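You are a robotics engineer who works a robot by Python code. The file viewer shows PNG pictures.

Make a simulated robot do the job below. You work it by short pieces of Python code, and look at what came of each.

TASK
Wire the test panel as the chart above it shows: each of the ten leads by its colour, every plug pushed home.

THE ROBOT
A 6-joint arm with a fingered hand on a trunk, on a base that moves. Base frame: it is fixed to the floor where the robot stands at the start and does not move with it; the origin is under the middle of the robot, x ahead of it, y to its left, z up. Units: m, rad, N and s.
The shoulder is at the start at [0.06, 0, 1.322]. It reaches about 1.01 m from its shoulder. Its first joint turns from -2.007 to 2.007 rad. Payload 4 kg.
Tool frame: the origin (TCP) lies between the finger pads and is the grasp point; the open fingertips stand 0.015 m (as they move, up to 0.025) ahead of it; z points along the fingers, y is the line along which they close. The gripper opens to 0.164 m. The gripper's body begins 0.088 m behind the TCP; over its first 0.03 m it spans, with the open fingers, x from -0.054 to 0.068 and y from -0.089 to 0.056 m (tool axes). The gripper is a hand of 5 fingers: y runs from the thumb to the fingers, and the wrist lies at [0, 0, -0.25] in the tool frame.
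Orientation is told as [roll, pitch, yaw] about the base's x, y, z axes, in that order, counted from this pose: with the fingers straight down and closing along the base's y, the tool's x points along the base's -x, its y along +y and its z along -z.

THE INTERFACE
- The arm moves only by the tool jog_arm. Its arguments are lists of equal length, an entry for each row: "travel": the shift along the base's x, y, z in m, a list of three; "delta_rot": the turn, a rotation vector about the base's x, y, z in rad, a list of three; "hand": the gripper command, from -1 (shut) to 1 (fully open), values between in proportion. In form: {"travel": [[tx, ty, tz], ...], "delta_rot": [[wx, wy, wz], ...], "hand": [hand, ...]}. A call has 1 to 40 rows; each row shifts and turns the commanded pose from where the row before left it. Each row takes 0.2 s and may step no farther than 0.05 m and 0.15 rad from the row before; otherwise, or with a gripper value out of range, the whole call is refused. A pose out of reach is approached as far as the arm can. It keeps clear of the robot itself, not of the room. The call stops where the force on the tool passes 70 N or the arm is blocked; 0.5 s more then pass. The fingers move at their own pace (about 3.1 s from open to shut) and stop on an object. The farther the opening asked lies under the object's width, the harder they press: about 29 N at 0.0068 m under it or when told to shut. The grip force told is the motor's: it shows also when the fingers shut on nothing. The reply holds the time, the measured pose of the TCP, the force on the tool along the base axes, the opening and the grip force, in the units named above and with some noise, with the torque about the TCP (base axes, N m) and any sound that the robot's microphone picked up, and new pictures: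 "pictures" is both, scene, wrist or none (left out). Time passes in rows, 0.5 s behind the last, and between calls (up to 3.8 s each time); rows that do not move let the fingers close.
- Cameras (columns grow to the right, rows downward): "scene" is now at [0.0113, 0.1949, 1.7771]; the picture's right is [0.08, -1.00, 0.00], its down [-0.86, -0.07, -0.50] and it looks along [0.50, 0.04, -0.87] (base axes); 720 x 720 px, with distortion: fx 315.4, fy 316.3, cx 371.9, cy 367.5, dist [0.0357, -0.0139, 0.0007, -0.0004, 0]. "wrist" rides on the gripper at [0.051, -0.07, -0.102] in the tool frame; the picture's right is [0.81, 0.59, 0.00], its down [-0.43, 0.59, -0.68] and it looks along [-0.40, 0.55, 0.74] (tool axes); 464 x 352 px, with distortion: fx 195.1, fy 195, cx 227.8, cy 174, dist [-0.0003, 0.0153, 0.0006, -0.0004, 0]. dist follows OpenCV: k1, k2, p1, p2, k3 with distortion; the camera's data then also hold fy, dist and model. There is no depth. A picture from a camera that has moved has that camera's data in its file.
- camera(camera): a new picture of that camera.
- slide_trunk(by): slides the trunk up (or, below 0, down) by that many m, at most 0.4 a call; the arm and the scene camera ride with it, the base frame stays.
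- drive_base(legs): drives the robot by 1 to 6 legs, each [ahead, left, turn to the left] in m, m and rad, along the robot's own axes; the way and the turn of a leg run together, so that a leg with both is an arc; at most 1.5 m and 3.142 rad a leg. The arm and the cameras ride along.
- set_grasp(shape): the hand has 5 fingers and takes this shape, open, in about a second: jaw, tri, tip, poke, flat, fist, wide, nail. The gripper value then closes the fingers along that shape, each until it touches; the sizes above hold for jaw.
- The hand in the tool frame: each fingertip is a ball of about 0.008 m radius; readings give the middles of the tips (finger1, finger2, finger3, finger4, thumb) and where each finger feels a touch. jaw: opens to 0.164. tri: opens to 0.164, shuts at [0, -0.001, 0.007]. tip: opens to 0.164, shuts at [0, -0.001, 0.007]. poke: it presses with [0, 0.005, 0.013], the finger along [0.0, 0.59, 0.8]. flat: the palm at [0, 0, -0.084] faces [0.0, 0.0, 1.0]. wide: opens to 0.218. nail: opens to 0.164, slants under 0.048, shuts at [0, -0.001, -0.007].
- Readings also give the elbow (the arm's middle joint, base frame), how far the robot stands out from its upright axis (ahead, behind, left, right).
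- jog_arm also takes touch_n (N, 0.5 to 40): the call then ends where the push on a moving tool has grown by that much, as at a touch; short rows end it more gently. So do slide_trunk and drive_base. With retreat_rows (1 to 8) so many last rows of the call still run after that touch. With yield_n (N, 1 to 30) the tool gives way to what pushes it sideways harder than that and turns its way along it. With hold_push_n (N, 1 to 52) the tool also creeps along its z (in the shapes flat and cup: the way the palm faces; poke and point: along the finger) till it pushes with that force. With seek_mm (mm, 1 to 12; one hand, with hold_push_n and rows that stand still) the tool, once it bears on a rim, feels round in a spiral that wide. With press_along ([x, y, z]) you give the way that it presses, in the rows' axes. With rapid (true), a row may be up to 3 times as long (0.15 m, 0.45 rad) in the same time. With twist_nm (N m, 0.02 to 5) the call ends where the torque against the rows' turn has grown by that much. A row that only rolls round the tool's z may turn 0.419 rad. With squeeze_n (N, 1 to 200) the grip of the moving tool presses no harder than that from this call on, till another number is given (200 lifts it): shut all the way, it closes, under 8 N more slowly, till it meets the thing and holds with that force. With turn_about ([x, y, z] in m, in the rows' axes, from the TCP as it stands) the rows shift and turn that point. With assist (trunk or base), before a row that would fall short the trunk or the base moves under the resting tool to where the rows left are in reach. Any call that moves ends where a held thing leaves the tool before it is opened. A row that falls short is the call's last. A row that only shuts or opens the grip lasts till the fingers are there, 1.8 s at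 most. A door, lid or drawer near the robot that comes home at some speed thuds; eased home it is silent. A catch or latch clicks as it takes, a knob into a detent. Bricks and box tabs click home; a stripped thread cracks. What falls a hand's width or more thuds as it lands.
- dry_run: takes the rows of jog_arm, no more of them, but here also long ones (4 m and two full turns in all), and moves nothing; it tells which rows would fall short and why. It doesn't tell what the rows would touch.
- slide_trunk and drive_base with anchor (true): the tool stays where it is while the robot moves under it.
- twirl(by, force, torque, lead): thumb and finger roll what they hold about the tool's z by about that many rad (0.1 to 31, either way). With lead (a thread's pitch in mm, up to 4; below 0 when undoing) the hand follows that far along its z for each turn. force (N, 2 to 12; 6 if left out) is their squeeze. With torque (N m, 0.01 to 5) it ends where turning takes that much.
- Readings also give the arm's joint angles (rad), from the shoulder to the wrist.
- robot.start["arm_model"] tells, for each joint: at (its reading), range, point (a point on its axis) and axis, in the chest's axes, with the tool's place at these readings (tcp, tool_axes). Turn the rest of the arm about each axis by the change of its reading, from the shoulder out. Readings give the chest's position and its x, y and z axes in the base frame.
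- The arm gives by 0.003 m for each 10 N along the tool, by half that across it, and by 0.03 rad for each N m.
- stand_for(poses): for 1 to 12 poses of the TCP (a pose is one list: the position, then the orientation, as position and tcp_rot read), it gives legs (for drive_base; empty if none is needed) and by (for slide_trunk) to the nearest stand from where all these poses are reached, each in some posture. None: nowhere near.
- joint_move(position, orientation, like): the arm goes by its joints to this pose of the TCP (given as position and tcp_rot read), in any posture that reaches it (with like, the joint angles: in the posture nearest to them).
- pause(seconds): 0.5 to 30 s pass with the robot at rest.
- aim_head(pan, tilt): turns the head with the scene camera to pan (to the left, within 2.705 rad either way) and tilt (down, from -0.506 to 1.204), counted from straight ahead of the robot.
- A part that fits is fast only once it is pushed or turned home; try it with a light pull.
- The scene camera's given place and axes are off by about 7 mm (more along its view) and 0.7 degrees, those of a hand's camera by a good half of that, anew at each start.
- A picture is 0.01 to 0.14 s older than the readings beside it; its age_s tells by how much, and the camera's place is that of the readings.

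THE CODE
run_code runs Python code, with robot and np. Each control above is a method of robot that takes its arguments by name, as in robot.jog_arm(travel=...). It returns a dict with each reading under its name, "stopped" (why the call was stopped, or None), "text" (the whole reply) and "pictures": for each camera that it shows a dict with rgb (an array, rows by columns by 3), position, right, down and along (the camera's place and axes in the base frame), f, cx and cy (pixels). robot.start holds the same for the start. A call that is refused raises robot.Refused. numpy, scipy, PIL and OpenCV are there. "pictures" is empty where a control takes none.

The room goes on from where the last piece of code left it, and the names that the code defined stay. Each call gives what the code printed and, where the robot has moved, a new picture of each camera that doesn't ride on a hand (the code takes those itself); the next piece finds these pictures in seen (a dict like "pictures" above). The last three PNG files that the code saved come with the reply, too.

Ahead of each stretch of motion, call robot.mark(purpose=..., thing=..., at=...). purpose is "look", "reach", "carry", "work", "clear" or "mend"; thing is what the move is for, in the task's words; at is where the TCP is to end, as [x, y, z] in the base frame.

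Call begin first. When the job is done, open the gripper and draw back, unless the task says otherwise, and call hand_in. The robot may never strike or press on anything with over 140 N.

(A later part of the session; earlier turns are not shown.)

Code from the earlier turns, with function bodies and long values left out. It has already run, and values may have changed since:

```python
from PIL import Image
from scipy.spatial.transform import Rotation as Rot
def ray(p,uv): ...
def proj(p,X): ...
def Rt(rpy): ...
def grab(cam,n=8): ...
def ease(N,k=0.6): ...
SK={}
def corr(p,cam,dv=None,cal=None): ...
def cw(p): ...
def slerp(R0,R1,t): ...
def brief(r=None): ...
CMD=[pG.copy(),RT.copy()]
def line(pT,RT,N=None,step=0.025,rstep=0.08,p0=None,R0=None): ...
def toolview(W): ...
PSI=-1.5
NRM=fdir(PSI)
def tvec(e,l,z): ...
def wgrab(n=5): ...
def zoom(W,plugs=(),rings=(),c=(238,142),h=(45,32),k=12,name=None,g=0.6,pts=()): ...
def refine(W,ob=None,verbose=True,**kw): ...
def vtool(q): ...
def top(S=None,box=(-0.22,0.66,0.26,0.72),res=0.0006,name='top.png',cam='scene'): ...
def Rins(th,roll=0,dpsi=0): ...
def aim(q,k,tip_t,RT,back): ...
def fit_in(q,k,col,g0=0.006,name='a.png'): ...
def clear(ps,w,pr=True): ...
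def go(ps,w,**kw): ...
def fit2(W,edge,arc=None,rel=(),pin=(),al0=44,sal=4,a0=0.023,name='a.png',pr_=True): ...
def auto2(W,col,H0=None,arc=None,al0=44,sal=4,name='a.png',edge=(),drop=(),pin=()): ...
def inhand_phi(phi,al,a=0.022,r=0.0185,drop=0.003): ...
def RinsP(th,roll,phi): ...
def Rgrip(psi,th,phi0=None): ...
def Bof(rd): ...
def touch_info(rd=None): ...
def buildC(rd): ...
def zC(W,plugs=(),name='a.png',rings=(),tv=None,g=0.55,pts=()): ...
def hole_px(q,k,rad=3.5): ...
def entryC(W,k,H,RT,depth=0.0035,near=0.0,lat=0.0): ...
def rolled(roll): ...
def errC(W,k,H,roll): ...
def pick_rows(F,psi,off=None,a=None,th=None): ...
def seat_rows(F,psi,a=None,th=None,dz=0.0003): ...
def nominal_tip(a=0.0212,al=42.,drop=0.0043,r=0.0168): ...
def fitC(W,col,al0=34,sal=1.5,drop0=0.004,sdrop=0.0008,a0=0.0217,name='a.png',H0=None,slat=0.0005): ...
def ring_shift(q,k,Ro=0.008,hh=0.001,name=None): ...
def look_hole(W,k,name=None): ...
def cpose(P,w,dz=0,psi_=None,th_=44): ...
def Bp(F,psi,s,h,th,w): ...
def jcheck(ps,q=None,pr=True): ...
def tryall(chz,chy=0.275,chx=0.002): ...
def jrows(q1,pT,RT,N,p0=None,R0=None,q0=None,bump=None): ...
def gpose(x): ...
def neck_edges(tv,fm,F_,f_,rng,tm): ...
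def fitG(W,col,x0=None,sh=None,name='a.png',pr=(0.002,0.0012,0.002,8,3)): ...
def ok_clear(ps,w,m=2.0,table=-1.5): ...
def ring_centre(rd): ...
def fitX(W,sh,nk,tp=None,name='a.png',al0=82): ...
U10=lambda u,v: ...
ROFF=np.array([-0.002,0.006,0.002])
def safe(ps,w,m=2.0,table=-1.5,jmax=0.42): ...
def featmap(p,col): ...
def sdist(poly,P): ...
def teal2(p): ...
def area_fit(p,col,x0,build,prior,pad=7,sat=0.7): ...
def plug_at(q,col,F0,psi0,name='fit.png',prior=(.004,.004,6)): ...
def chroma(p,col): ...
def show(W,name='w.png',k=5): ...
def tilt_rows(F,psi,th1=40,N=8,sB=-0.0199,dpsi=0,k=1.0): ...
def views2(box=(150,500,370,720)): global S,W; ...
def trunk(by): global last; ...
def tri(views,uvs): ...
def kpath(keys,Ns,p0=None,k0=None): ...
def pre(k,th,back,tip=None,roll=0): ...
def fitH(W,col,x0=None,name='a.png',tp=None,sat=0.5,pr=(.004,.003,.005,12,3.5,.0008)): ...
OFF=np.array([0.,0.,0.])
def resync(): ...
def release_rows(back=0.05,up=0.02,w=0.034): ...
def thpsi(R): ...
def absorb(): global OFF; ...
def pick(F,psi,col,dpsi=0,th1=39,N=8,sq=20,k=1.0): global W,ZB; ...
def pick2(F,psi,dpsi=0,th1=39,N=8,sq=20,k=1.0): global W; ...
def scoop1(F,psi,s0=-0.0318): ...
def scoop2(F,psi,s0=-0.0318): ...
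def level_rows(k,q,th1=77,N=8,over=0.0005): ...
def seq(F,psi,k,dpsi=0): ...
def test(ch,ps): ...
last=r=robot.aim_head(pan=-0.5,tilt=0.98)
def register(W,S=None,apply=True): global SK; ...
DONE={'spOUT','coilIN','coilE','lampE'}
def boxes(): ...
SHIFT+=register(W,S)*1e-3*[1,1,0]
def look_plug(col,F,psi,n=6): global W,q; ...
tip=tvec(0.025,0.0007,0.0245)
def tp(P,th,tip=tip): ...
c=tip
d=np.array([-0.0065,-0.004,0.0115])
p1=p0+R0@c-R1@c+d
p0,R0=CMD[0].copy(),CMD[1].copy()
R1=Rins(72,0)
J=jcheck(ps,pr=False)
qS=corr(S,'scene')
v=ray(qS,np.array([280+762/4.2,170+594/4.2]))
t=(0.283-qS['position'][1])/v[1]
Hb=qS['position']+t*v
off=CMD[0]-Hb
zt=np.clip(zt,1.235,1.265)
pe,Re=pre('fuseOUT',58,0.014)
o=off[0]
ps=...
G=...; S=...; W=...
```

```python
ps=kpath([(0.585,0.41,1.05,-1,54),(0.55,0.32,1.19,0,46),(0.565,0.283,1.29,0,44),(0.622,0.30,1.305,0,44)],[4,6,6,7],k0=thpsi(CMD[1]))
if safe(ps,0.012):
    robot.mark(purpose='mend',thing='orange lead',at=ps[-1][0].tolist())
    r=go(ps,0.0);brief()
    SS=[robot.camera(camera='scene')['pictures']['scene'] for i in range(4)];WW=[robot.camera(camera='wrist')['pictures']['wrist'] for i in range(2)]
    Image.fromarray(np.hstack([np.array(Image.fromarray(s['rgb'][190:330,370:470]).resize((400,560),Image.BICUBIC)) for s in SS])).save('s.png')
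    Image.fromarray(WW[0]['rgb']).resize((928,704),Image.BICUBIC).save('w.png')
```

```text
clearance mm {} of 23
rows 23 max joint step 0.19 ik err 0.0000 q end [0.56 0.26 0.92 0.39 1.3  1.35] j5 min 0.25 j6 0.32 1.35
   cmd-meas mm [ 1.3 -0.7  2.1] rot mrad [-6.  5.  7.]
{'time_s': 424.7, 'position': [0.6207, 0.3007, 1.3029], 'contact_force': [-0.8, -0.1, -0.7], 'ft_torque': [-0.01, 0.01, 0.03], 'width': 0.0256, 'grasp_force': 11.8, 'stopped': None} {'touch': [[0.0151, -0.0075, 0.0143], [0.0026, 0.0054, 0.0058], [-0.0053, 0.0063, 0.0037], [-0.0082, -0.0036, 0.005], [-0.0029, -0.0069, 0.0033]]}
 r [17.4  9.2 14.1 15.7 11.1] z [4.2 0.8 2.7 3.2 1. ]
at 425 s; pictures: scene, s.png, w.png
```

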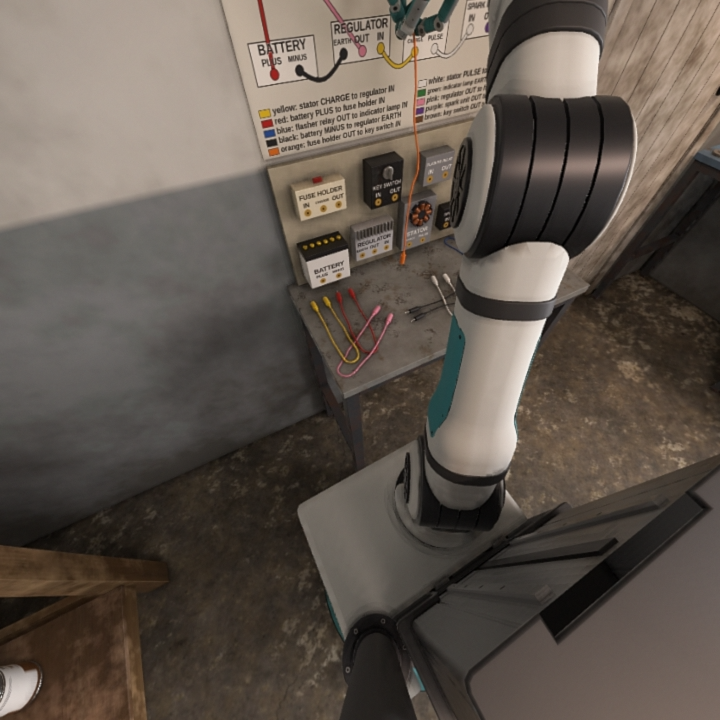

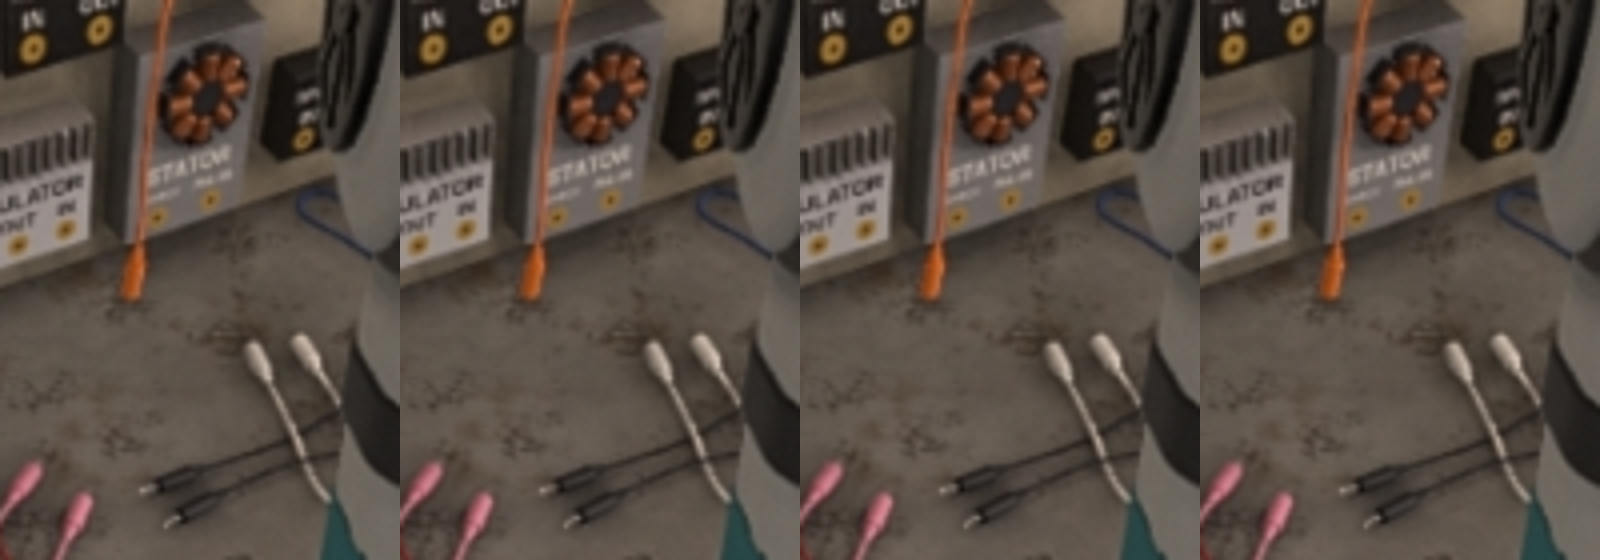

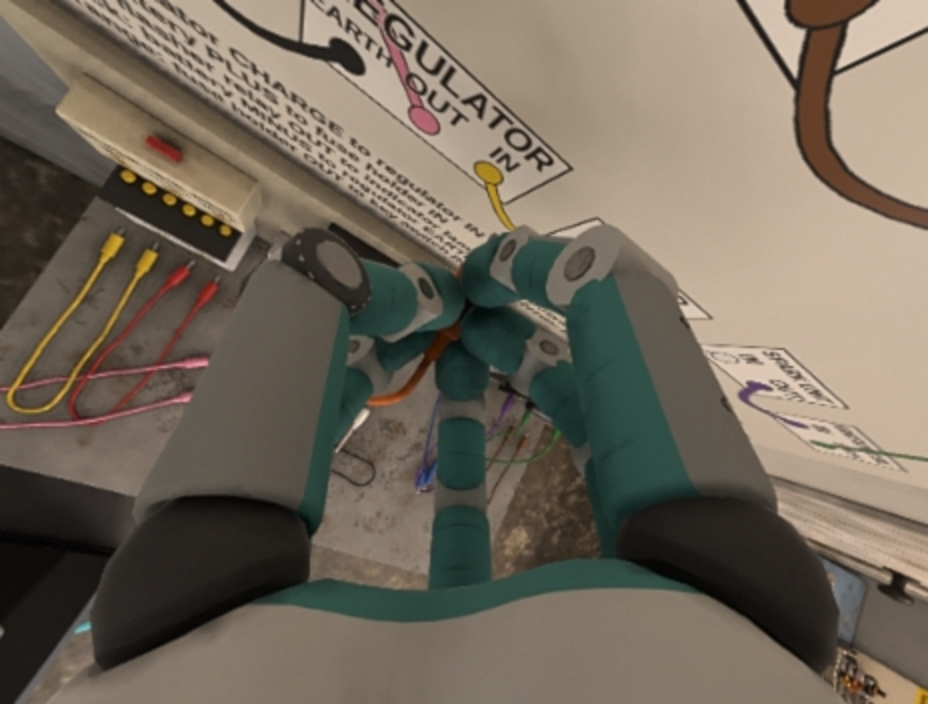

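```python
qS=corr(SS[0],'scene')
for uv in[(403.0,259.5),(402.6,264.3),(411,190)]:
    v=ray(qS,np.array(uv));print([np.round(qS['position']+(y-qS['position'][1])/v[1]*v,3) for y in(0.31,0.30,0.29,0.28,0.27)])
Image.fromarray(np.clip(np.mean([s['rgb'] for s in SS],0)[20:300,340:480]*1.3,0,255).astype(np.uint8)).resize((560,1120),Image.BICUBIC).save('s.png')
```

```text
[array([0.554, 0.31 , 0.888]), array([0.568, 0.3  , 0.875]), array([0.582, 0.29 , 0.862]), array([0.596, 0.28 , 0.849]), array([0.61 , 0.27 , 0.836])]
[array([0.554, 0.31 , 0.873]), array([0.568, 0.3  , 0.86 ]), array([0.582, 0.29 , 0.846]), array([0.596, 0.28 , 0.833]), array([0.61 , 0.27 , 0.819])]
[array([0.548, 0.31 , 1.065]), array([0.562, 0.3  , 1.056]), array([0.576, 0.29 , 1.047]), array([0.59 , 0.28 , 1.039]), array([0.604, 0.27 , 1.03 ])]
at 425 s; pictures: s.png
```

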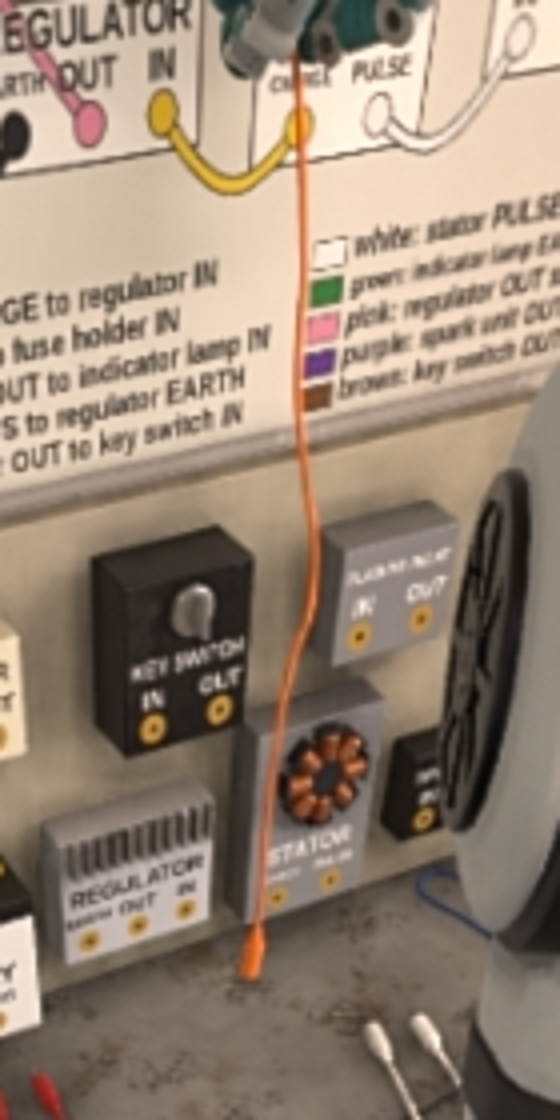

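```python
ps=kpath([(0.614,0.30,1.272,0,44),(0.572,0.296,1.236,0,44),(0.525,0.295,1.188,0,45),(0.50,0.32,1.14,0,47),(0.515,0.375,1.085,0,50),(0.57,0.42,1.032,-1,55),(*pe,PSI,58)],[4,4,4,4,4,4,5],k0=thpsi(CMD[1]))
if safe(ps,0.012):
    robot.mark(purpose='carry',thing='orange lead',at=pe.tolist())
    r=go(ps,0.0);brief();touch_info()
    W=wgrab(6);look_hole(W,'fuseOUT');G=fitH(W,'orange',[-0.006,0.001,0.001,40,0],name=None);G2=fitG(W,'orange',name=None)
    S,_=top(box=(0.1,0.6,0.29,0.68),res=0.0005)
```

```text
clearance mm {} of 29
rows 29 max joint step 0.12 ik err 0.0000 q end [ 0.31 -0.06  2.18  1.47  0.24  0.26] j5 min 0.24 j6 0.26 1.34
   cmd-meas mm [ 1.  -1.9  2.4] rot mrad [-1.  3. -1.]
{'time_s': 432.4, 'position': [0.6123, 0.4379, 1.0048], 'contact_force': [-0.4, -0.4, -0.4], 'ft_torque': [-0.05, -0.01, 0.01], 'width': 0.0256, 'grasp_force': 12.1, 'stopped': None} {'touch': [[0.0148, -0.0069, 0.0144], [0.0022, 0.0047, 0.0056], [-0.0039, 0.0071, 0.0035], [-0.0092, -0.0039, 0.0041], [-0.0023, -0.0073, 0.0039]]}
 r [17.4  8.4 14.1 15.2 11.1] z [ 4.2 -0.2  2.7  2.   1. ]
T [ -9.2 -10.7   2.7] [-10.4  11.1   2. ] r [17.4  8.4 14.1 15.2 11.1] g 12.1 | o1 [-1.1  0.8 10.2] | o2 [-3.6  2.1  5.8] | o3 [3.2 5.1 0.8] | o4 [ 2.8 -4.5  2.1] | o5 [-2.9 -3.1  2.9]
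ring [2.7 1.3] [0.12 0.13] 63 hole [2.7 1.2] 43
refine ['fuseIN', 'fuseCH', 'fuseOUT'] [-1.7 -1.   0.6  0.2 -0.4 -0.1] max res 0.6
shoulder [-6.3  1.6  2. ] alpha 42.4 yaw -0.3 D 12.1 tip [22.5  1.4 28.3] sd [1.5 1.1 1.7] a 19.6 [ 2.8  0.5  0.6 -2.9 -0.8] dil -0.35
shoulder [-6.   1.1  4.1] alpha 32.3 yaw 0.0 D 12.3 tip [26.9  1.1 24.9] sd up 1.3 lat 1.4 a_pair 29.1 below 1.0 7 [ 0.1  0.1 -0.3 -0.1]
at 432 s; pictures: scene, top.png
```

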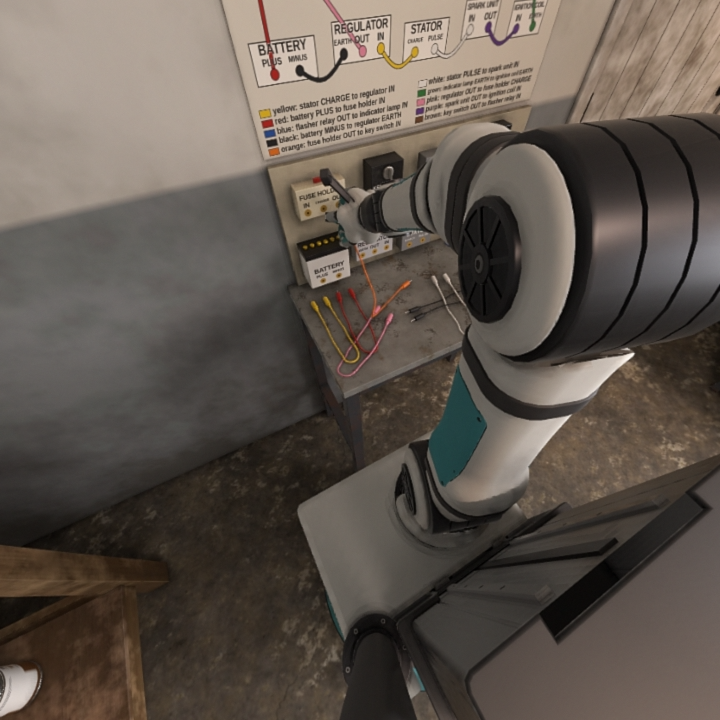

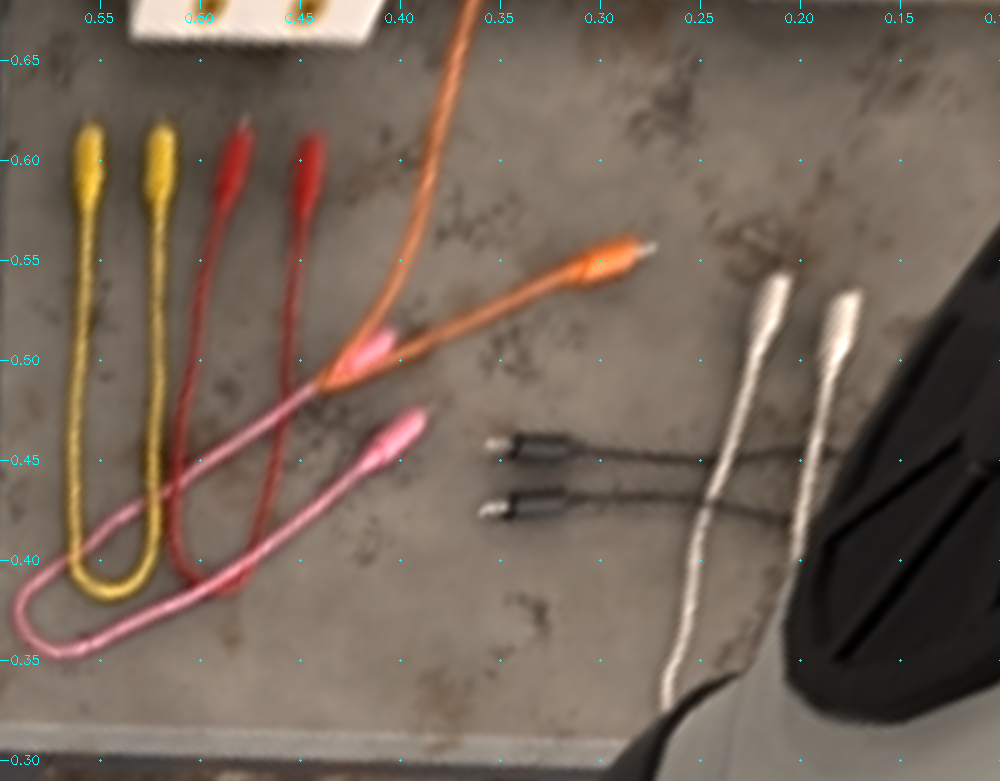

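```python
def seat_tip(k,col,tip,al=37,th=57):
    global W,G
    f_=tvec(np.cos(np.radians(al)),0,np.sin(np.radians(al)));RT=Rins(th,0);p1=aim(W['q'],k,tip-0.002*f_,RT,0.005)
    ps=line(p1,RT,N=3)+[(p1+d*NRM,RT) for d in(0.002,0.004,0.006,0.0075,0.009,0.009)]
    if not safe(ps[:7],0.012,m=0): return False
    robot.mark(purpose='carry',thing=col+' plug',at=ps[-1][0].tolist())
    r=go(ps,0.0,touch_n=2.5);print(r['position'],r['contact_force'],(r['stopped'] or '')[:18]);touch_info()
    W=wgrab(6);look_hole(W,k);errC(W,k,dict(tip=tip,f=f_),0);zoom(W['q'],[],rings=[SK[k]],c=(236,140),h=(36,36),k=9,g=0.5,name='a.png');return True
tip=tvec(0.0248,0.001,0.0256)
seat_tip('fuseOUT','orange',tip)
```

```text
clearance mm {'fuseIN': (np.float64(6.7), 6)} of 7
rows 7 max joint step 0.09 ik err 0.0000 q end [ 0.31 -0.01  2.11  1.29  0.24  0.44] j5 min 0.24 j6 0.31 0.44
   cmd-meas mm [-0.  -0.1  0.8] rot mrad [-8.  5.  5.]
[0.6265, 0.4321, 1.0116] [-0.2, -0.8, -0.2] stopped in row 7: 
T [ -9.2 -10.7   2.7] [-11.1  10.8   4.2] r [17.4  8.4 14.1 15.5 11.1] g 12.2 | o1 [-1.3  1.1  9. ] | o2 [-3.4  1.4  4.9] | o3 [2.8 5.8 1.9] | o4 [ 3.5 -3.8  0.5] | o5 [-3.2 -3.   3.3]
ring [3.1 1.2] [0.33 0.2 ] 28 hole [3.3 5.1] 15
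refine ['fuseIN', 'fuseCH', 'fuseOUT'] [-1.8 -0.5  0.6  0.1 -0.3 -0.3] max res 1.2
tip: in 0.8 up -0.3 left -1.1 | if on the face: up 0.7 left -0.7 | if at hole height: in 0.5 left -1.0 | B back 36.9 up -17.0 left -1.8 | plug pitch 19.8 yaw -0.4
at 434 s; pictures: scene, a.png
```

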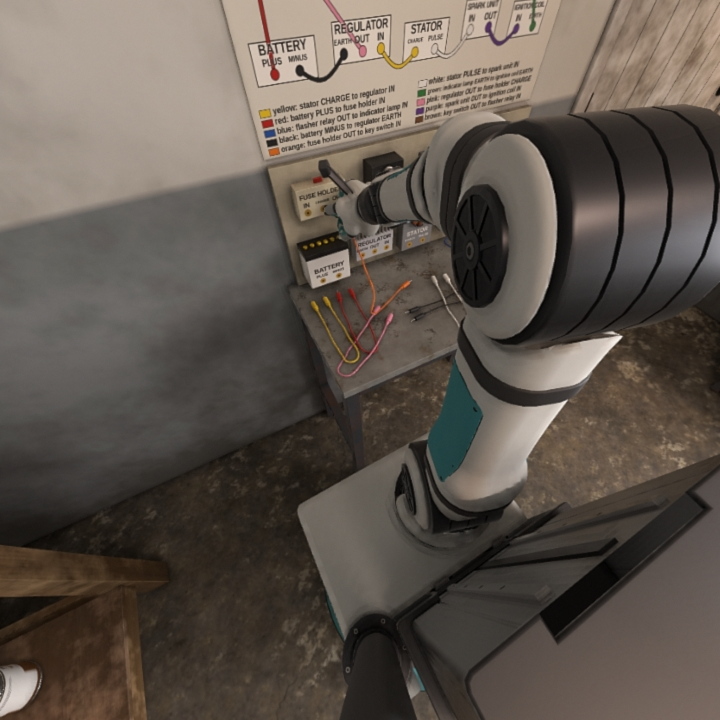

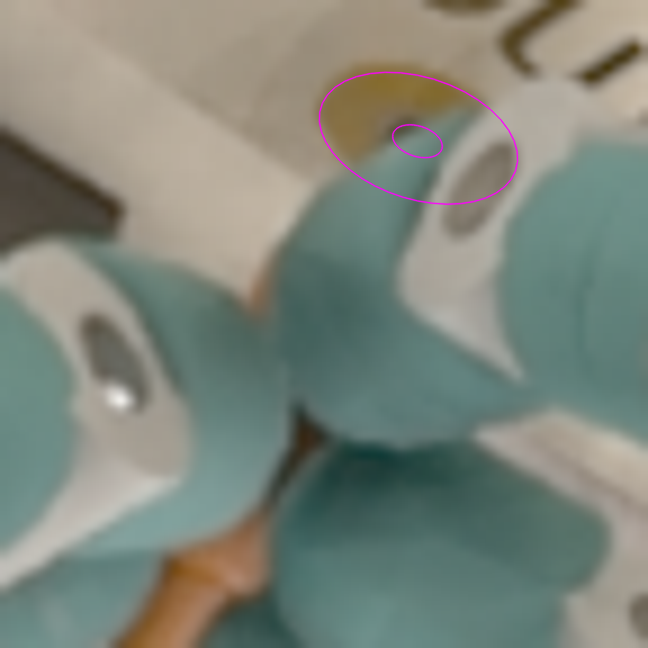

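```python
def level(k,col,d0=(0,0),th1=77,over=0.002,push=4):
    global W,G
    d0=np.array([0,d0[0],d0[1]]);P,R=vtool(W['q']);p0,R0=CMD[0].copy(),CMD[1].copy();R1=Rins(th1,0)
    d=SK[k]+[0,0,over]-R1@tvec(0.0015,0.0007,0.001)-P;d=d-(d@NRM)*NRM;print('shift',(d*1e3).round(1))
    ps=[(p0+d0,R0)]*(2 if np.any(d0) else 1)+[(p0+d0+(d-d0)*min(1,1.15*t),slerp(R0,R1,t)) for t in ease(8,0.3)]
    robot.mark(purpose='work',thing=col+' plug',at=ps[-1][0].tolist())
    r=go(ps,0.0,hold_push_n=push,press_along=NRM.tolist(),squeeze_n=12);print(r['position'],r['contact_force'],r['stopped'],r['width']);touch_info();resync()
    T=np.array(r['fingertips']);flip=np.hypot(*T[0,:2])<0.0145
    W=wgrab(6);look_hole(W,k);G=fitH(W,col,[-0.003,0.001,-0.002,68 if flip else 42,0],name=None);errC(W,k,G,0);zoom(toolview(W),[gpose(G['x'])],c=(226,152),h=(32,42),k=9,g=0.5,name='a.png')
    return flip
print(level('fuseOUT','orange',(0.0013,-0.001)))
```

```text
shift [0.  1.2 7.4]
   cmd-meas mm [0. 0. 0.] rot mrad [ -20. -307.    1.]
[0.6248, 0.433, 1.0114] [-3.6, -0.2, -0.9] stopped in row 5: the held thing left the tool; the commanded pose is now the measured one 0.0261
T [-10.8 -10.4   3. ] [-12.9  11.1   3.8] r [12.6 11.  15.  17.  14.8] g 4.8 | o1 [-2.7 -3.4  6.1] | o3 [1.6 4.2 2. ] | o4 [ 4.3 -5.2  2.3]
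ring [3.5 1.6] [0.29 0.16] 34 hole [4.  0.2] 9
refine ['fuseIN', 'fuseCH', 'fuseOUT'] [-2.2 -1.   1.2  0.2 -0.3 -0.4] max res 1.7
shoulder [-3.9  1.7  1.6] alpha 54.0 yaw -7.3 D 13.1 tip [18.8 -3.2 32.9] sd [3.6 1.5 2.7] a 22.1 [-0.3  0.2  1.1 -0.9  1.6] dil -0.13
tip: in 2.8 up -6.0 left -4.2 | if on the face: up -2.5 left -2.6 | if at hole height: in -2.0 left -1.4 | B back 38.2 up -17.3 left -0.7 | plug pitch 5.3 yaw -7.4
True
at 436 s; pictures: scene, a.png
```

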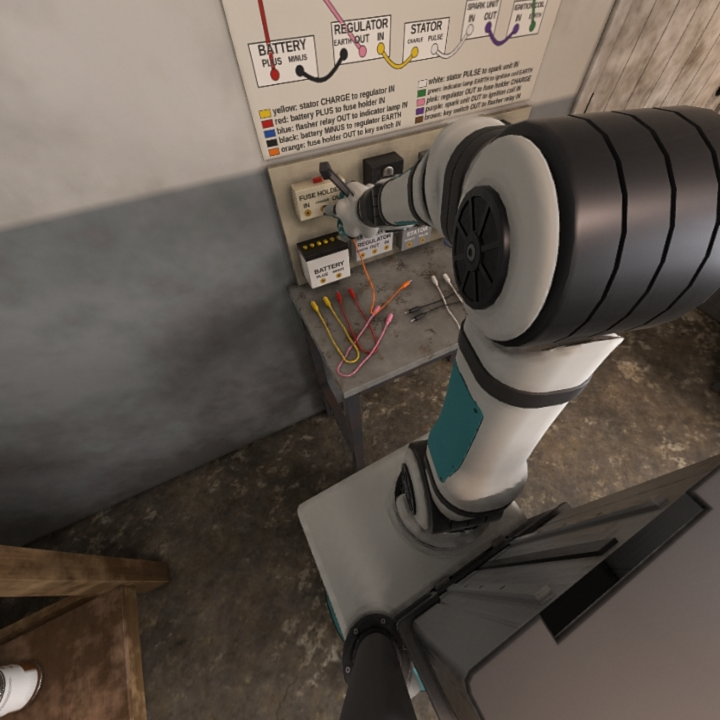

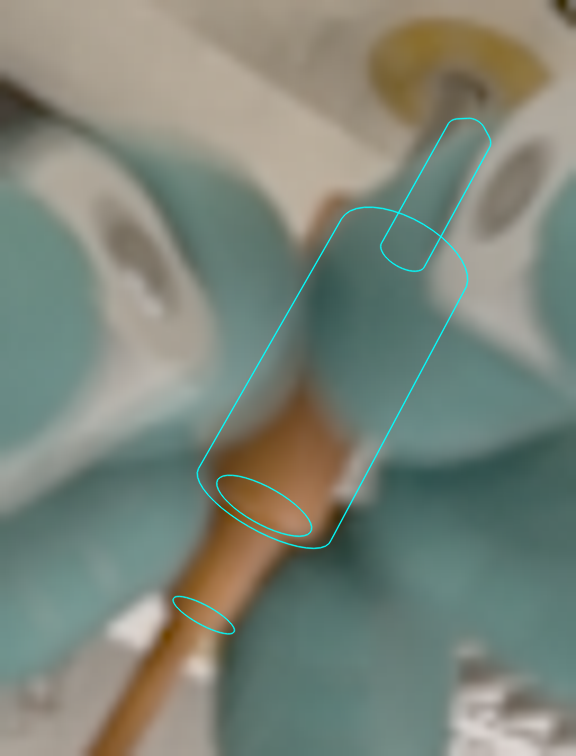

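```python
print(last['text'][:700])
W=wgrab(5);look_hole(W,'fuseOUT');zoom(toolview(W),[],c=(226,148),h=(36,46),k=10,g=0.5,name='a.png');print(thpsi(CMD[1]),CMD[0],vtool(W['q'])[0])
```

```text
time_s: 435.6
position: [0.6248, 0.433, 1.0114]
tcp_rot: [-0.498, 0.953, 2.531]
contact_force: [-3.6, -0.2, -0.9]
ft_torque: [0.0, 0.0, 0.01]
width: 0.0261
grasp_force: 4.8
shape: jaw
fingertips: [[0.0118, -0.0045, 0.0025], [0.0068, 0.0087, 0.0009], [-0.0071, 0.0132, 0.003], [-0.0157, -0.0066, 0.0038], [0.0005, -0.0148, 0.003]]
touch: [[0.0103, -0.0004, 0.0086], -, [-0.0069, 0.0087, 0.005], [-0.01, -0.003, 0.0061], -]
joint angles: [0.326, -0.024, 0.0, 2.149, 1.569, 0.257, 0.173]
elbow: [0.0649, 0.5542, 1.3167]
joints allow a turn about the tool's z of: [2.793, -3.142]
trunk travel left (down, up): [-0.493, 0.497]
robot x, y, heading: [-0.0277, 0.5626, -0.0]
stands out: [0.67, 0.313, 0.308, 
ring [3.4 1.7] [0.27 0.15] 34 hole [3.9 0.2] 10
refine ['fuseIN', 'fuseCH', 'fuseOUT'] [-2.1 -1.   1.1  0.2 -0.2 -0.4] max res 1.8
(np.float64(-1.5509596741844982), np.float64(59.06779077160342)) [0.6257 0.433  1.0113] [0.6262 0.4357 1.0089]
at 439 s; pictures: a.png
```

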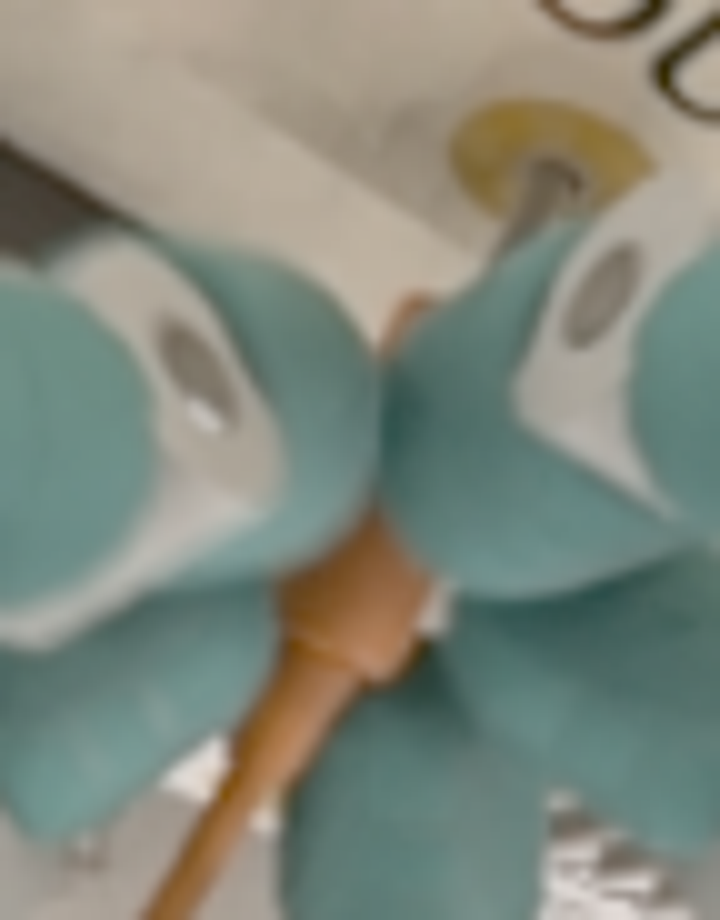

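```python
print(level('fuseOUT','orange',push=4.5))
```

```text
shift [0.  0.5 6. ]
   cmd-meas mm [0. 0. 0.] rot mrad [-1. -3.  4.]
[0.621, 0.4339, 1.0158] [-7.4, 0.4, -2.2] None 0.0249
T [-9.4 -9.7  3.3] [-8.5  9.7  2.7] r [ 9.9 10.2 13.5 12.9 12.9] g 10.6 | o3 [3.2 3.  1.3] | o4 [ 2.6 -2.3  2.8]
ring [3.4 0.8] [0.22 0.15] 36 hole [ 3.3 -1.1] 20
refine ['fuseIN', 'fuseCH', 'fuseOUT'] [-2.5 -0.4  0.8  0.1 -0.3 -0.3] max res 1.3
shoulder [-2.2  0.8  3.2] alpha 52.3 yaw 0.8 D 11.6 tip [21.7  1.4 34.1] sd [3.9 1.8 3.2] a 24.5 [-0.8  0.2  0.4 -1.8  1.5] dil 0.33
tip: in -0.4 up 11.6 left 0.7 | if on the face: up 11.3 left 0.5 | if at hole height: in 17.5 left -6.7 | B back 37.8 up -10.3 left -0.5 | plug pitch 23.8 yaw 0.6
True
at 441 s; pictures: scene, a.png
```

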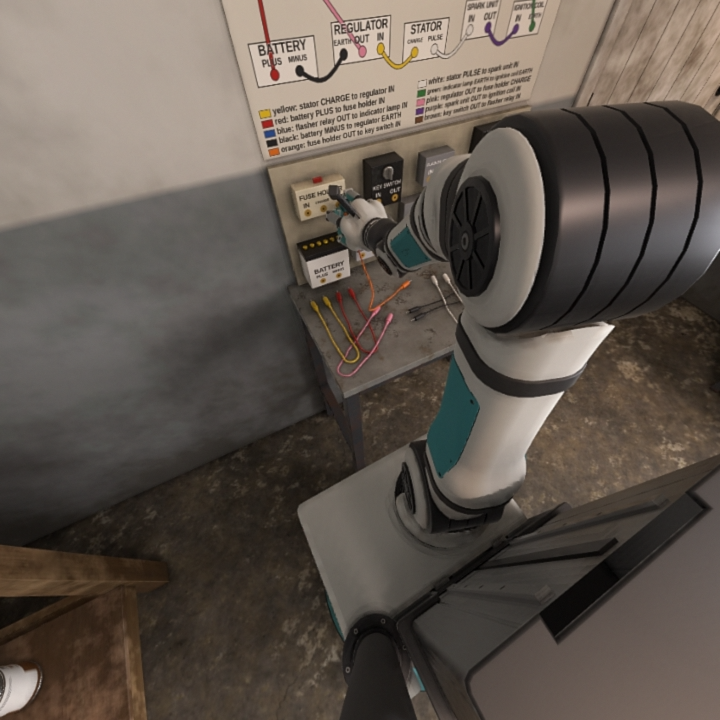

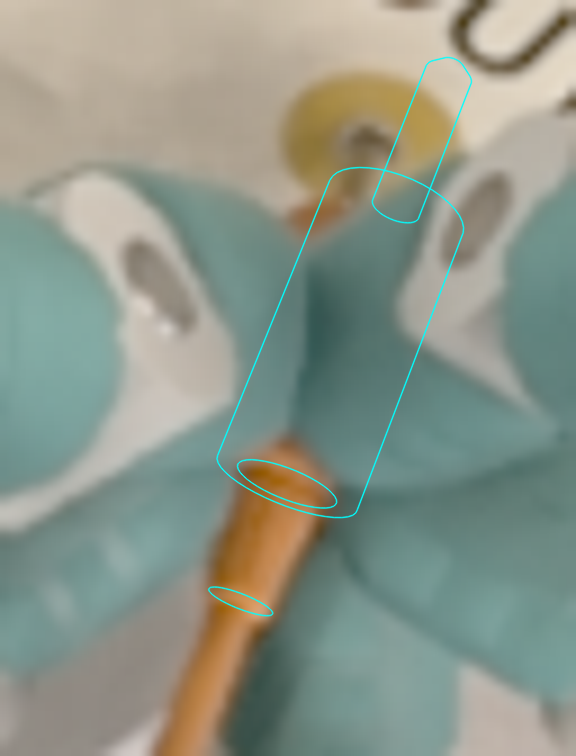

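```python
def inhole(k,col,x0=None):
    global G
    q=W['q'];G=fitH(W,col,[-0.002,0.001,0.001,72,0] if x0 is None else x0,name=None,tp=proj(q,SK[k]));P,R=vtool(q);sh=P+R@tvec(*G['x'][:3])-SK[k]
    u,lf=rolled(0);print('shoulder back %.1f up %.1f left %.1f'%(-sh@NRM*1e3,sh@u*1e3,sh@lf*1e3));zoom(toolview(W),[gpose(G['x'])],c=(226,152),h=(32,42),k=9,g=0.5,name='a.png')
    return -(sh@u)*u-(sh@lf)*lf
def home(k,col,d,n=11,f=17):
    global W
    p0,R0=CMD[0].copy(),CMD[1].copy();ps=[(p0+d*min(i+1,3)/3,R0) for i in range(n)]
    robot.mark(purpose='work',thing=col+' plug',at=(p0+0.012*NRM).tolist())
    r=go(ps,0.0,hold_push_n=f,press_along=NRM.tolist(),squeeze_n=16);print(r['position'],r['contact_force'],r['stopped'],'HEARD',r.get('heard'));touch_info()
    CMD[0]=np.array(r['position'])-OFF-0.0003*np.array(r['contact_force'])+0.001*NRM;CMD[1]=Rot.from_rotvec(ROFF).as_matrix()@Rt(r['tcp_rot'])
    return r.get('heard')=='snap'
d=inhole('fuseOUT','orange');print(d)
if np.linalg.norm(d)<0.005: print(home('fuseOUT','orange',d))
```

```text
shoulder [-2.   1.3  3.6] alpha 72.3 yaw -1.8 D 12.2 tip [ 9.8  0.1 40.7] sd [0.5 0.5 1. ] a 25.8 [-0.   0.2  1.  -2.5  0.7] dil 0.37
shoulder back 35.6 up -3.7 left 0.8
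[-0.     -0.0008  0.0037]
   cmd-meas mm [0. 0. 0.] rot mrad [-1.  7.  5.]
[0.6321, 0.4338, 1.02] [-14.2, 0.6, -0.4] None HEARD snap
T [-8.1 -8.6  3.4] [-8.9  9.5  1.9] r [ 8.9  8.1 11.8 13.  12.1] g 15.9 | o3 [ 2.6  3.1 -0.3] | o4 [ 3.5 -3.   0.5]
True
at 444 s; pictures: scene, a.png
```

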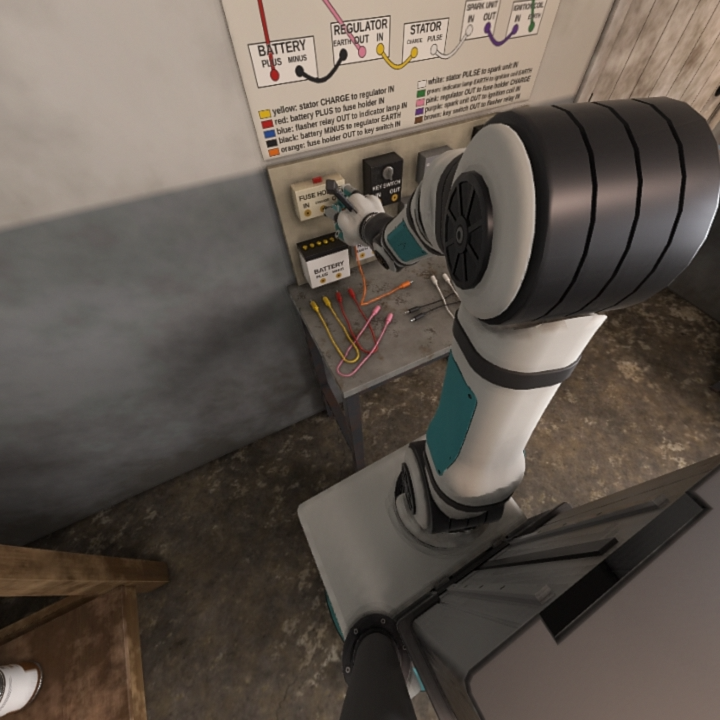

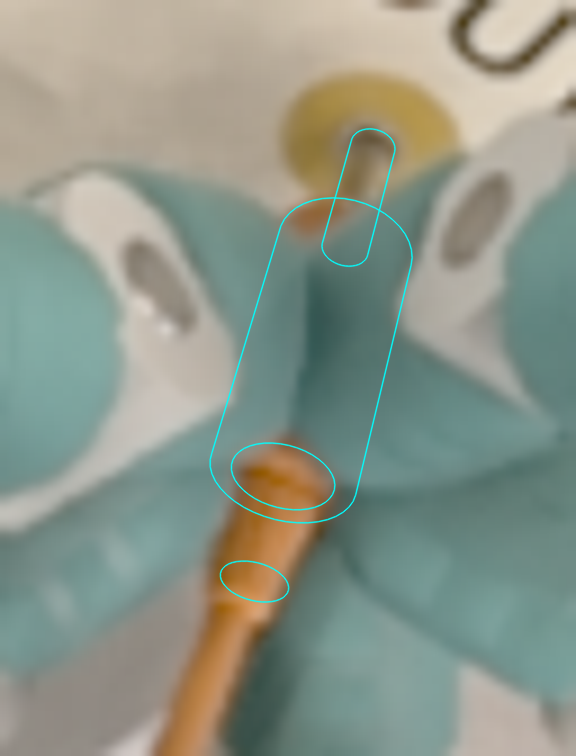

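```python
def let_go(k,col):
    global W
    DONE.add(k);ps=release_rows();robot.mark(purpose='clear',thing=col+' plug',at=ps[-1][0].tolist())
    w0=max(last['width'],0.02);r=go(ps,[w0+0.009,w0+0.009,0.038,0.040],squeeze_n=20);print(r['position'],r['contact_force'])
    W=wgrab(3);q=refine(W,verbose=False);g=fit_in(q,k,col,0.001,name='b.png');CMD[0]=vtool(cw(W))[0]
let_go('fuseOUT','orange')
S,_=top(box=(0.1,0.6,0.29,0.68),res=0.0005)
F,psi=plug_at(corr(S,'scene'),'orange',np.array([0.555,0.283]),-78,name=None)
ph,Rh=Bp(F,psi,-0.032,0.022,5,0.032)
ps=kpath([(0.555,0.42,1.03,0,58),(0.525,0.35,0.98,-8,30),(*(ph+[-0.012,0.005,0.05]),psi+22,10),(*ph,psi,5)],[5,7,7,5],k0=thpsi(CMD[1]))
print(safe(ps,0.035));p2=scoop1(F,psi)+scoop2(F,psi)[0];clear(p2,0.032);p3=tilt_rows(F,psi,N=14,dpsi=-8-psi,k=1.7)[0];clear(p3,0.02);print(jcheck(ps+p2+p3,pr=False)[-15:].round(2))
```

```text
cmd-meas mm [-1.5  1.8  0.9] rot mrad [-2. 13. -2.]
[0.6069, 0.4326, 1.0212] [-0.4, -0.6, -0.1]
gap,yaw,pitch (array([-0.0041,  8.2503, 12.7926]), array([0.0002, 1.9473, 3.6815]), [28], 0.16)
plug orange [0.5502 0.2866 0.804 ] -84.9 sd [0.0006 0.0006 1.9716] (0.08, np.float64(1.0))
clearance mm {'statorcoil': (np.float64(14.0), 23)} of 24
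rows 24 max joint step 0.40 ik err 0.0000 q end [ 0.44  0.47  1.63 -0.09  1.    2.98] j5 min 0.35 j6 -0.76 2.98
True
clearance mm {'statorcoil': (np.float64(13.0), 7), 'table': (np.float64(2.5), 7)} of 10
clearance mm {'statorcoil': (np.float64(12.5), 0), 'table': (np.float64(1.1), 13)} of 14
[[ 0.44  0.49  1.66 -0.15  0.92  3.    0.01  0.02]
 [ 0.42  0.48  1.69 -0.19  0.88  2.95  0.    0.05]
 [ 0.41  0.46  1.72 -0.21  0.83  2.84  0.    0.11]
 [ 0.41  0.43  1.77 -0.22  0.76  2.7   0.    0.14]
 [ 0.41  0.4   1.82 -0.22  0.68  2.54  0.    0.17]
 [ 0.43  0.37  1.87 -0.18  0.59  2.32  0.    0.22]
 [ 0.45  0.34  1.92 -0.07  0.5   2.03  0.    0.29]
 [ 0.49  0.32  1.96  0.14  0.44  1.63  0.    0.4 ]
 [ 0.53  0.32  1.98  0.42  0.43  1.16  0.    0.47]
 [ 0.54  0.31  2.02  0.53  0.38  1.03  0.    0.13]
 [ 0.55  0.29  2.05  0.67  0.34  0.89  0.    0.14]
 [ 0.56  0.28  2.08  0.84  0.31  0.72  0.    0.16]
 [ 0.56  0.28  2.11  1.01  0.29  0.55  0.    0.18]
 [ 0.57  0.27  2.13  1.18  0.28  0.37  0.    0.17]
 [ 0.58  0.27  2.15  1.32  0.28  0.23  0.    0.15]]
at 445 s; pictures: scene, b.png, top.png
```

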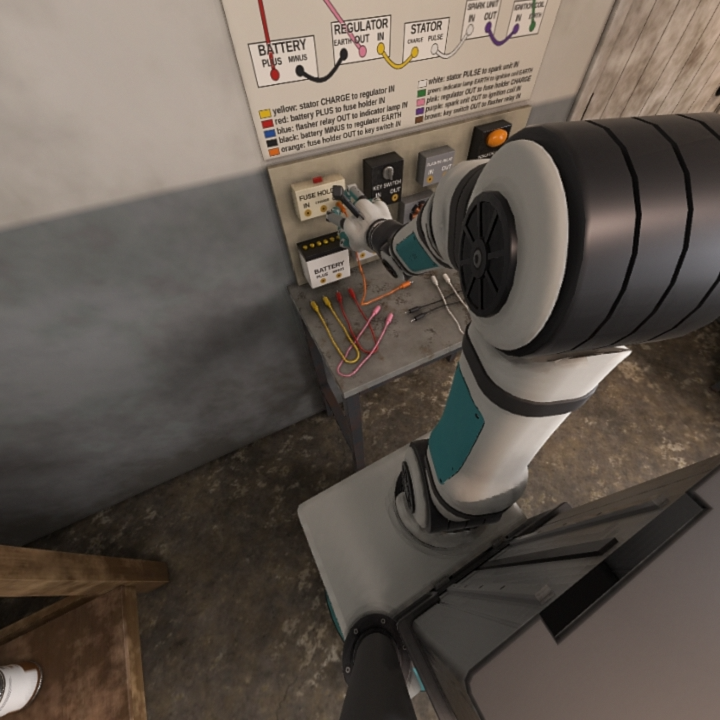

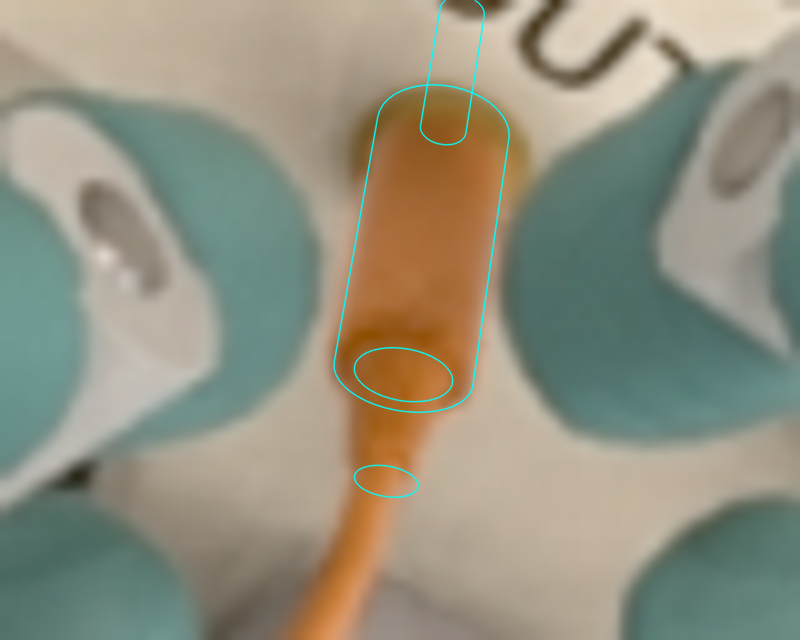

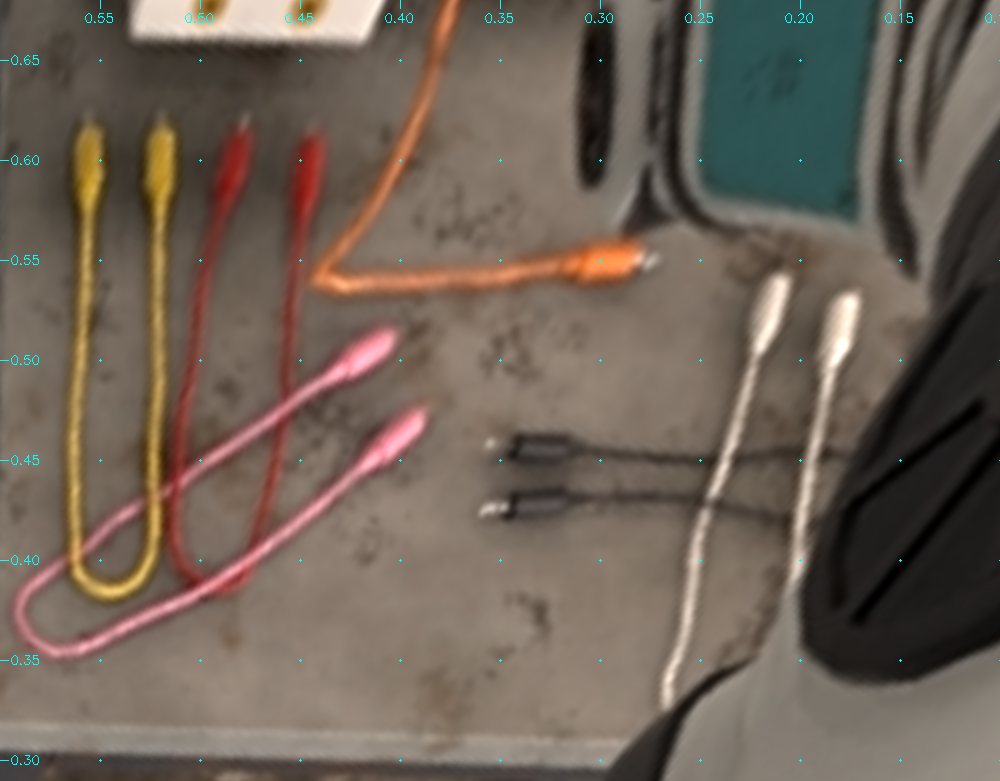

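```python
ps=kpath([(0.565,0.425,1.028,0,62),(0.53,0.37,1.0,-4,38)],[4,5],k0=thpsi(CMD[1]))
if safe(ps,0.04):
    robot.mark(purpose='reach',thing='orange plug',at=ph.tolist())
    r=go(ps,0.040)
    last=r=robot.drive_base(legs=[[0,0.10,0.0]],anchor=True);print(r['robot x, y, heading'],r['position'],r['stopped'],r['joint angles']);resync()
    W=wgrab(5);S=grab('scene',4);SHIFT+=register(W,S)*1e-3*[1,1,0]
    F,psi=plug_at(corr(S,'scene'),'orange',F,psi,name='fit.png')
```

```text
clearance mm {} of 9
rows 9 max joint step 0.44 ik err 0.0000 q end [ 0.49 -0.12  2.09  0.46  0.6   1.16] j5 min 0.37 j6 -0.75 1.16
at 445 s; pictures: none, as the robot has not moved
```

```python
ps=kpath([(0.565,0.42,1.028,0,63),(0.53,0.37,1.0,0,40)],[5,7],k0=thpsi(CMD[1]))
if safe(ps,0.04):
    robot.mark(purpose='reach',thing='orange plug',at=ph.tolist())
    r=go(ps,0.040)
    last=r=robot.drive_base(legs=[[0,0.10,0.0]],anchor=True);print(r['robot x, y, heading'],r['position'],r['stopped'],r['joint angles']);resync()
    W=wgrab(5);S=grab('scene',4);SHIFT+=register(W,S)*1e-3*[1,1,0]
    F,psi=plug_at(corr(S,'scene'),'orange',F,psi,name='fit.png')
```

```text
clearance mm {} of 12
rows 12 max joint step 0.32 ik err 0.0000 q end [ 0.52 -0.12  2.1   0.59  0.61  0.97] j5 min 0.38 j6 -0.77 0.97
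   cmd-meas mm [-0.   0.1  1.9] rot mrad [-7. 16.  0.]
[-0.022, 0.6612, 0.001] [0.5299, 0.3678, 0.9989] None [0.731, 0.051, 0.0, 1.934, 0.728, 0.726, 0.707]
[('keyIN', 195), ('keyOUT', 195), ('flIN', 195), ('flOUT', 195), ('batP', 195), ('batM', 195), ('regE', 195), ('regOUT', 195), ('regIN', 195), ('keyIN', 315), ('spIN', 315)] [0.  0.1 0.7] [-0.1 -1.7 -0.1 -1.   1.5  0.7 -2.1  1.3  0.2  2.6 -0.5  2.   1.  -0.2  0.7  0.2 -2.  -1.5 -2.  -0.2 -4.7 -0.1]
plug orange [0.5502 0.2871 0.804 ] -85.9 sd [0.0006 0.0007 2.0805] (0.08, np.float64(1.01))
at 451 s; pictures: scene, fit.png
```

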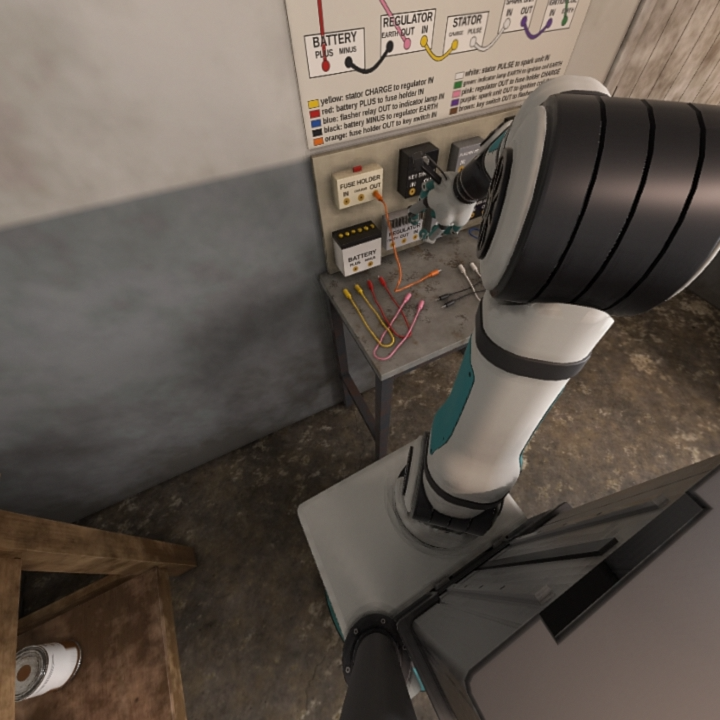

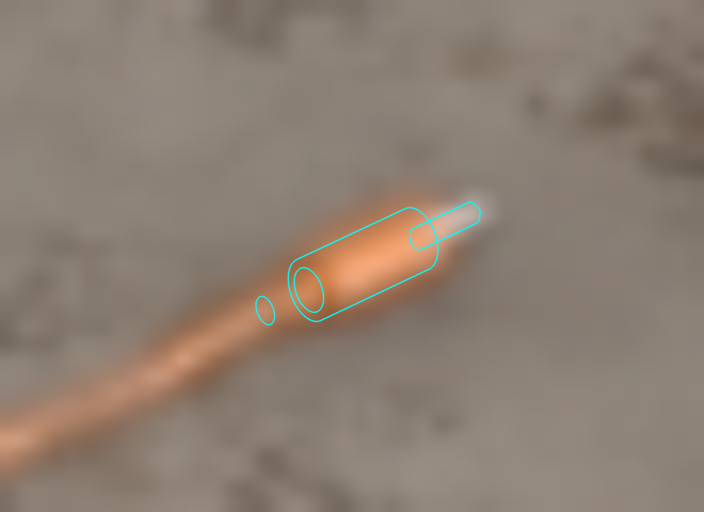

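```python
def kfix(keys,Ns):
    return kpath(keys,Ns,k0=thpsi(CMD[1]))
ph,Rh=Bp(F,psi,-0.032,0.022,5,0.032)
ps=kfix([(0.525,0.325,0.935,-35,16),(*(ph+[-0.006,0.002,0.028]),psi+10,7),(*ph,psi,5)],[8,8,5])
if safe(ps,0.035):
    robot.mark(purpose='reach',thing='orange plug',at=ph.tolist())
    r=go(ps,[0.04]*12+[0.032]*9);brief();F,psi=look_plug('orange',F,psi)
```

```text
clearance mm {'statorcoil': (np.float64(14.6), 19)} of 21
rows 21 max joint step 0.20 ik err 0.0000 q end [ 0.58  0.61  1.42 -0.08  1.06  2.84] j5 min 0.69 j6 0.76 2.84
   cmd-meas mm [ 0.  -0.4 -1.2] rot mrad [7. 1. 3.]
{'time_s': 455.8, 'position': [0.5492, 0.3009, 0.84], 'contact_force': [-0.6, -1.3, 0.3], 'ft_torque': [0.05, 0.0, 0.01], 'width': 0.0316, 'grasp_force': 0.0, 'stopped': None} {}
 r [23.2 23.9 23.6 24.3 23.4] z [6.  6.9 6.8 6.  6.8]
vis-cmd [0.6 0.2 0.4] OFF [0.6 0.2 0.4]
plug orange [0.5515 0.2869 0.804 ] -85.8 sd [0.0001 0.0001 0.3492] (0.18, np.float64(1.12))
at 456 s; pictures: scene, fit.png
```

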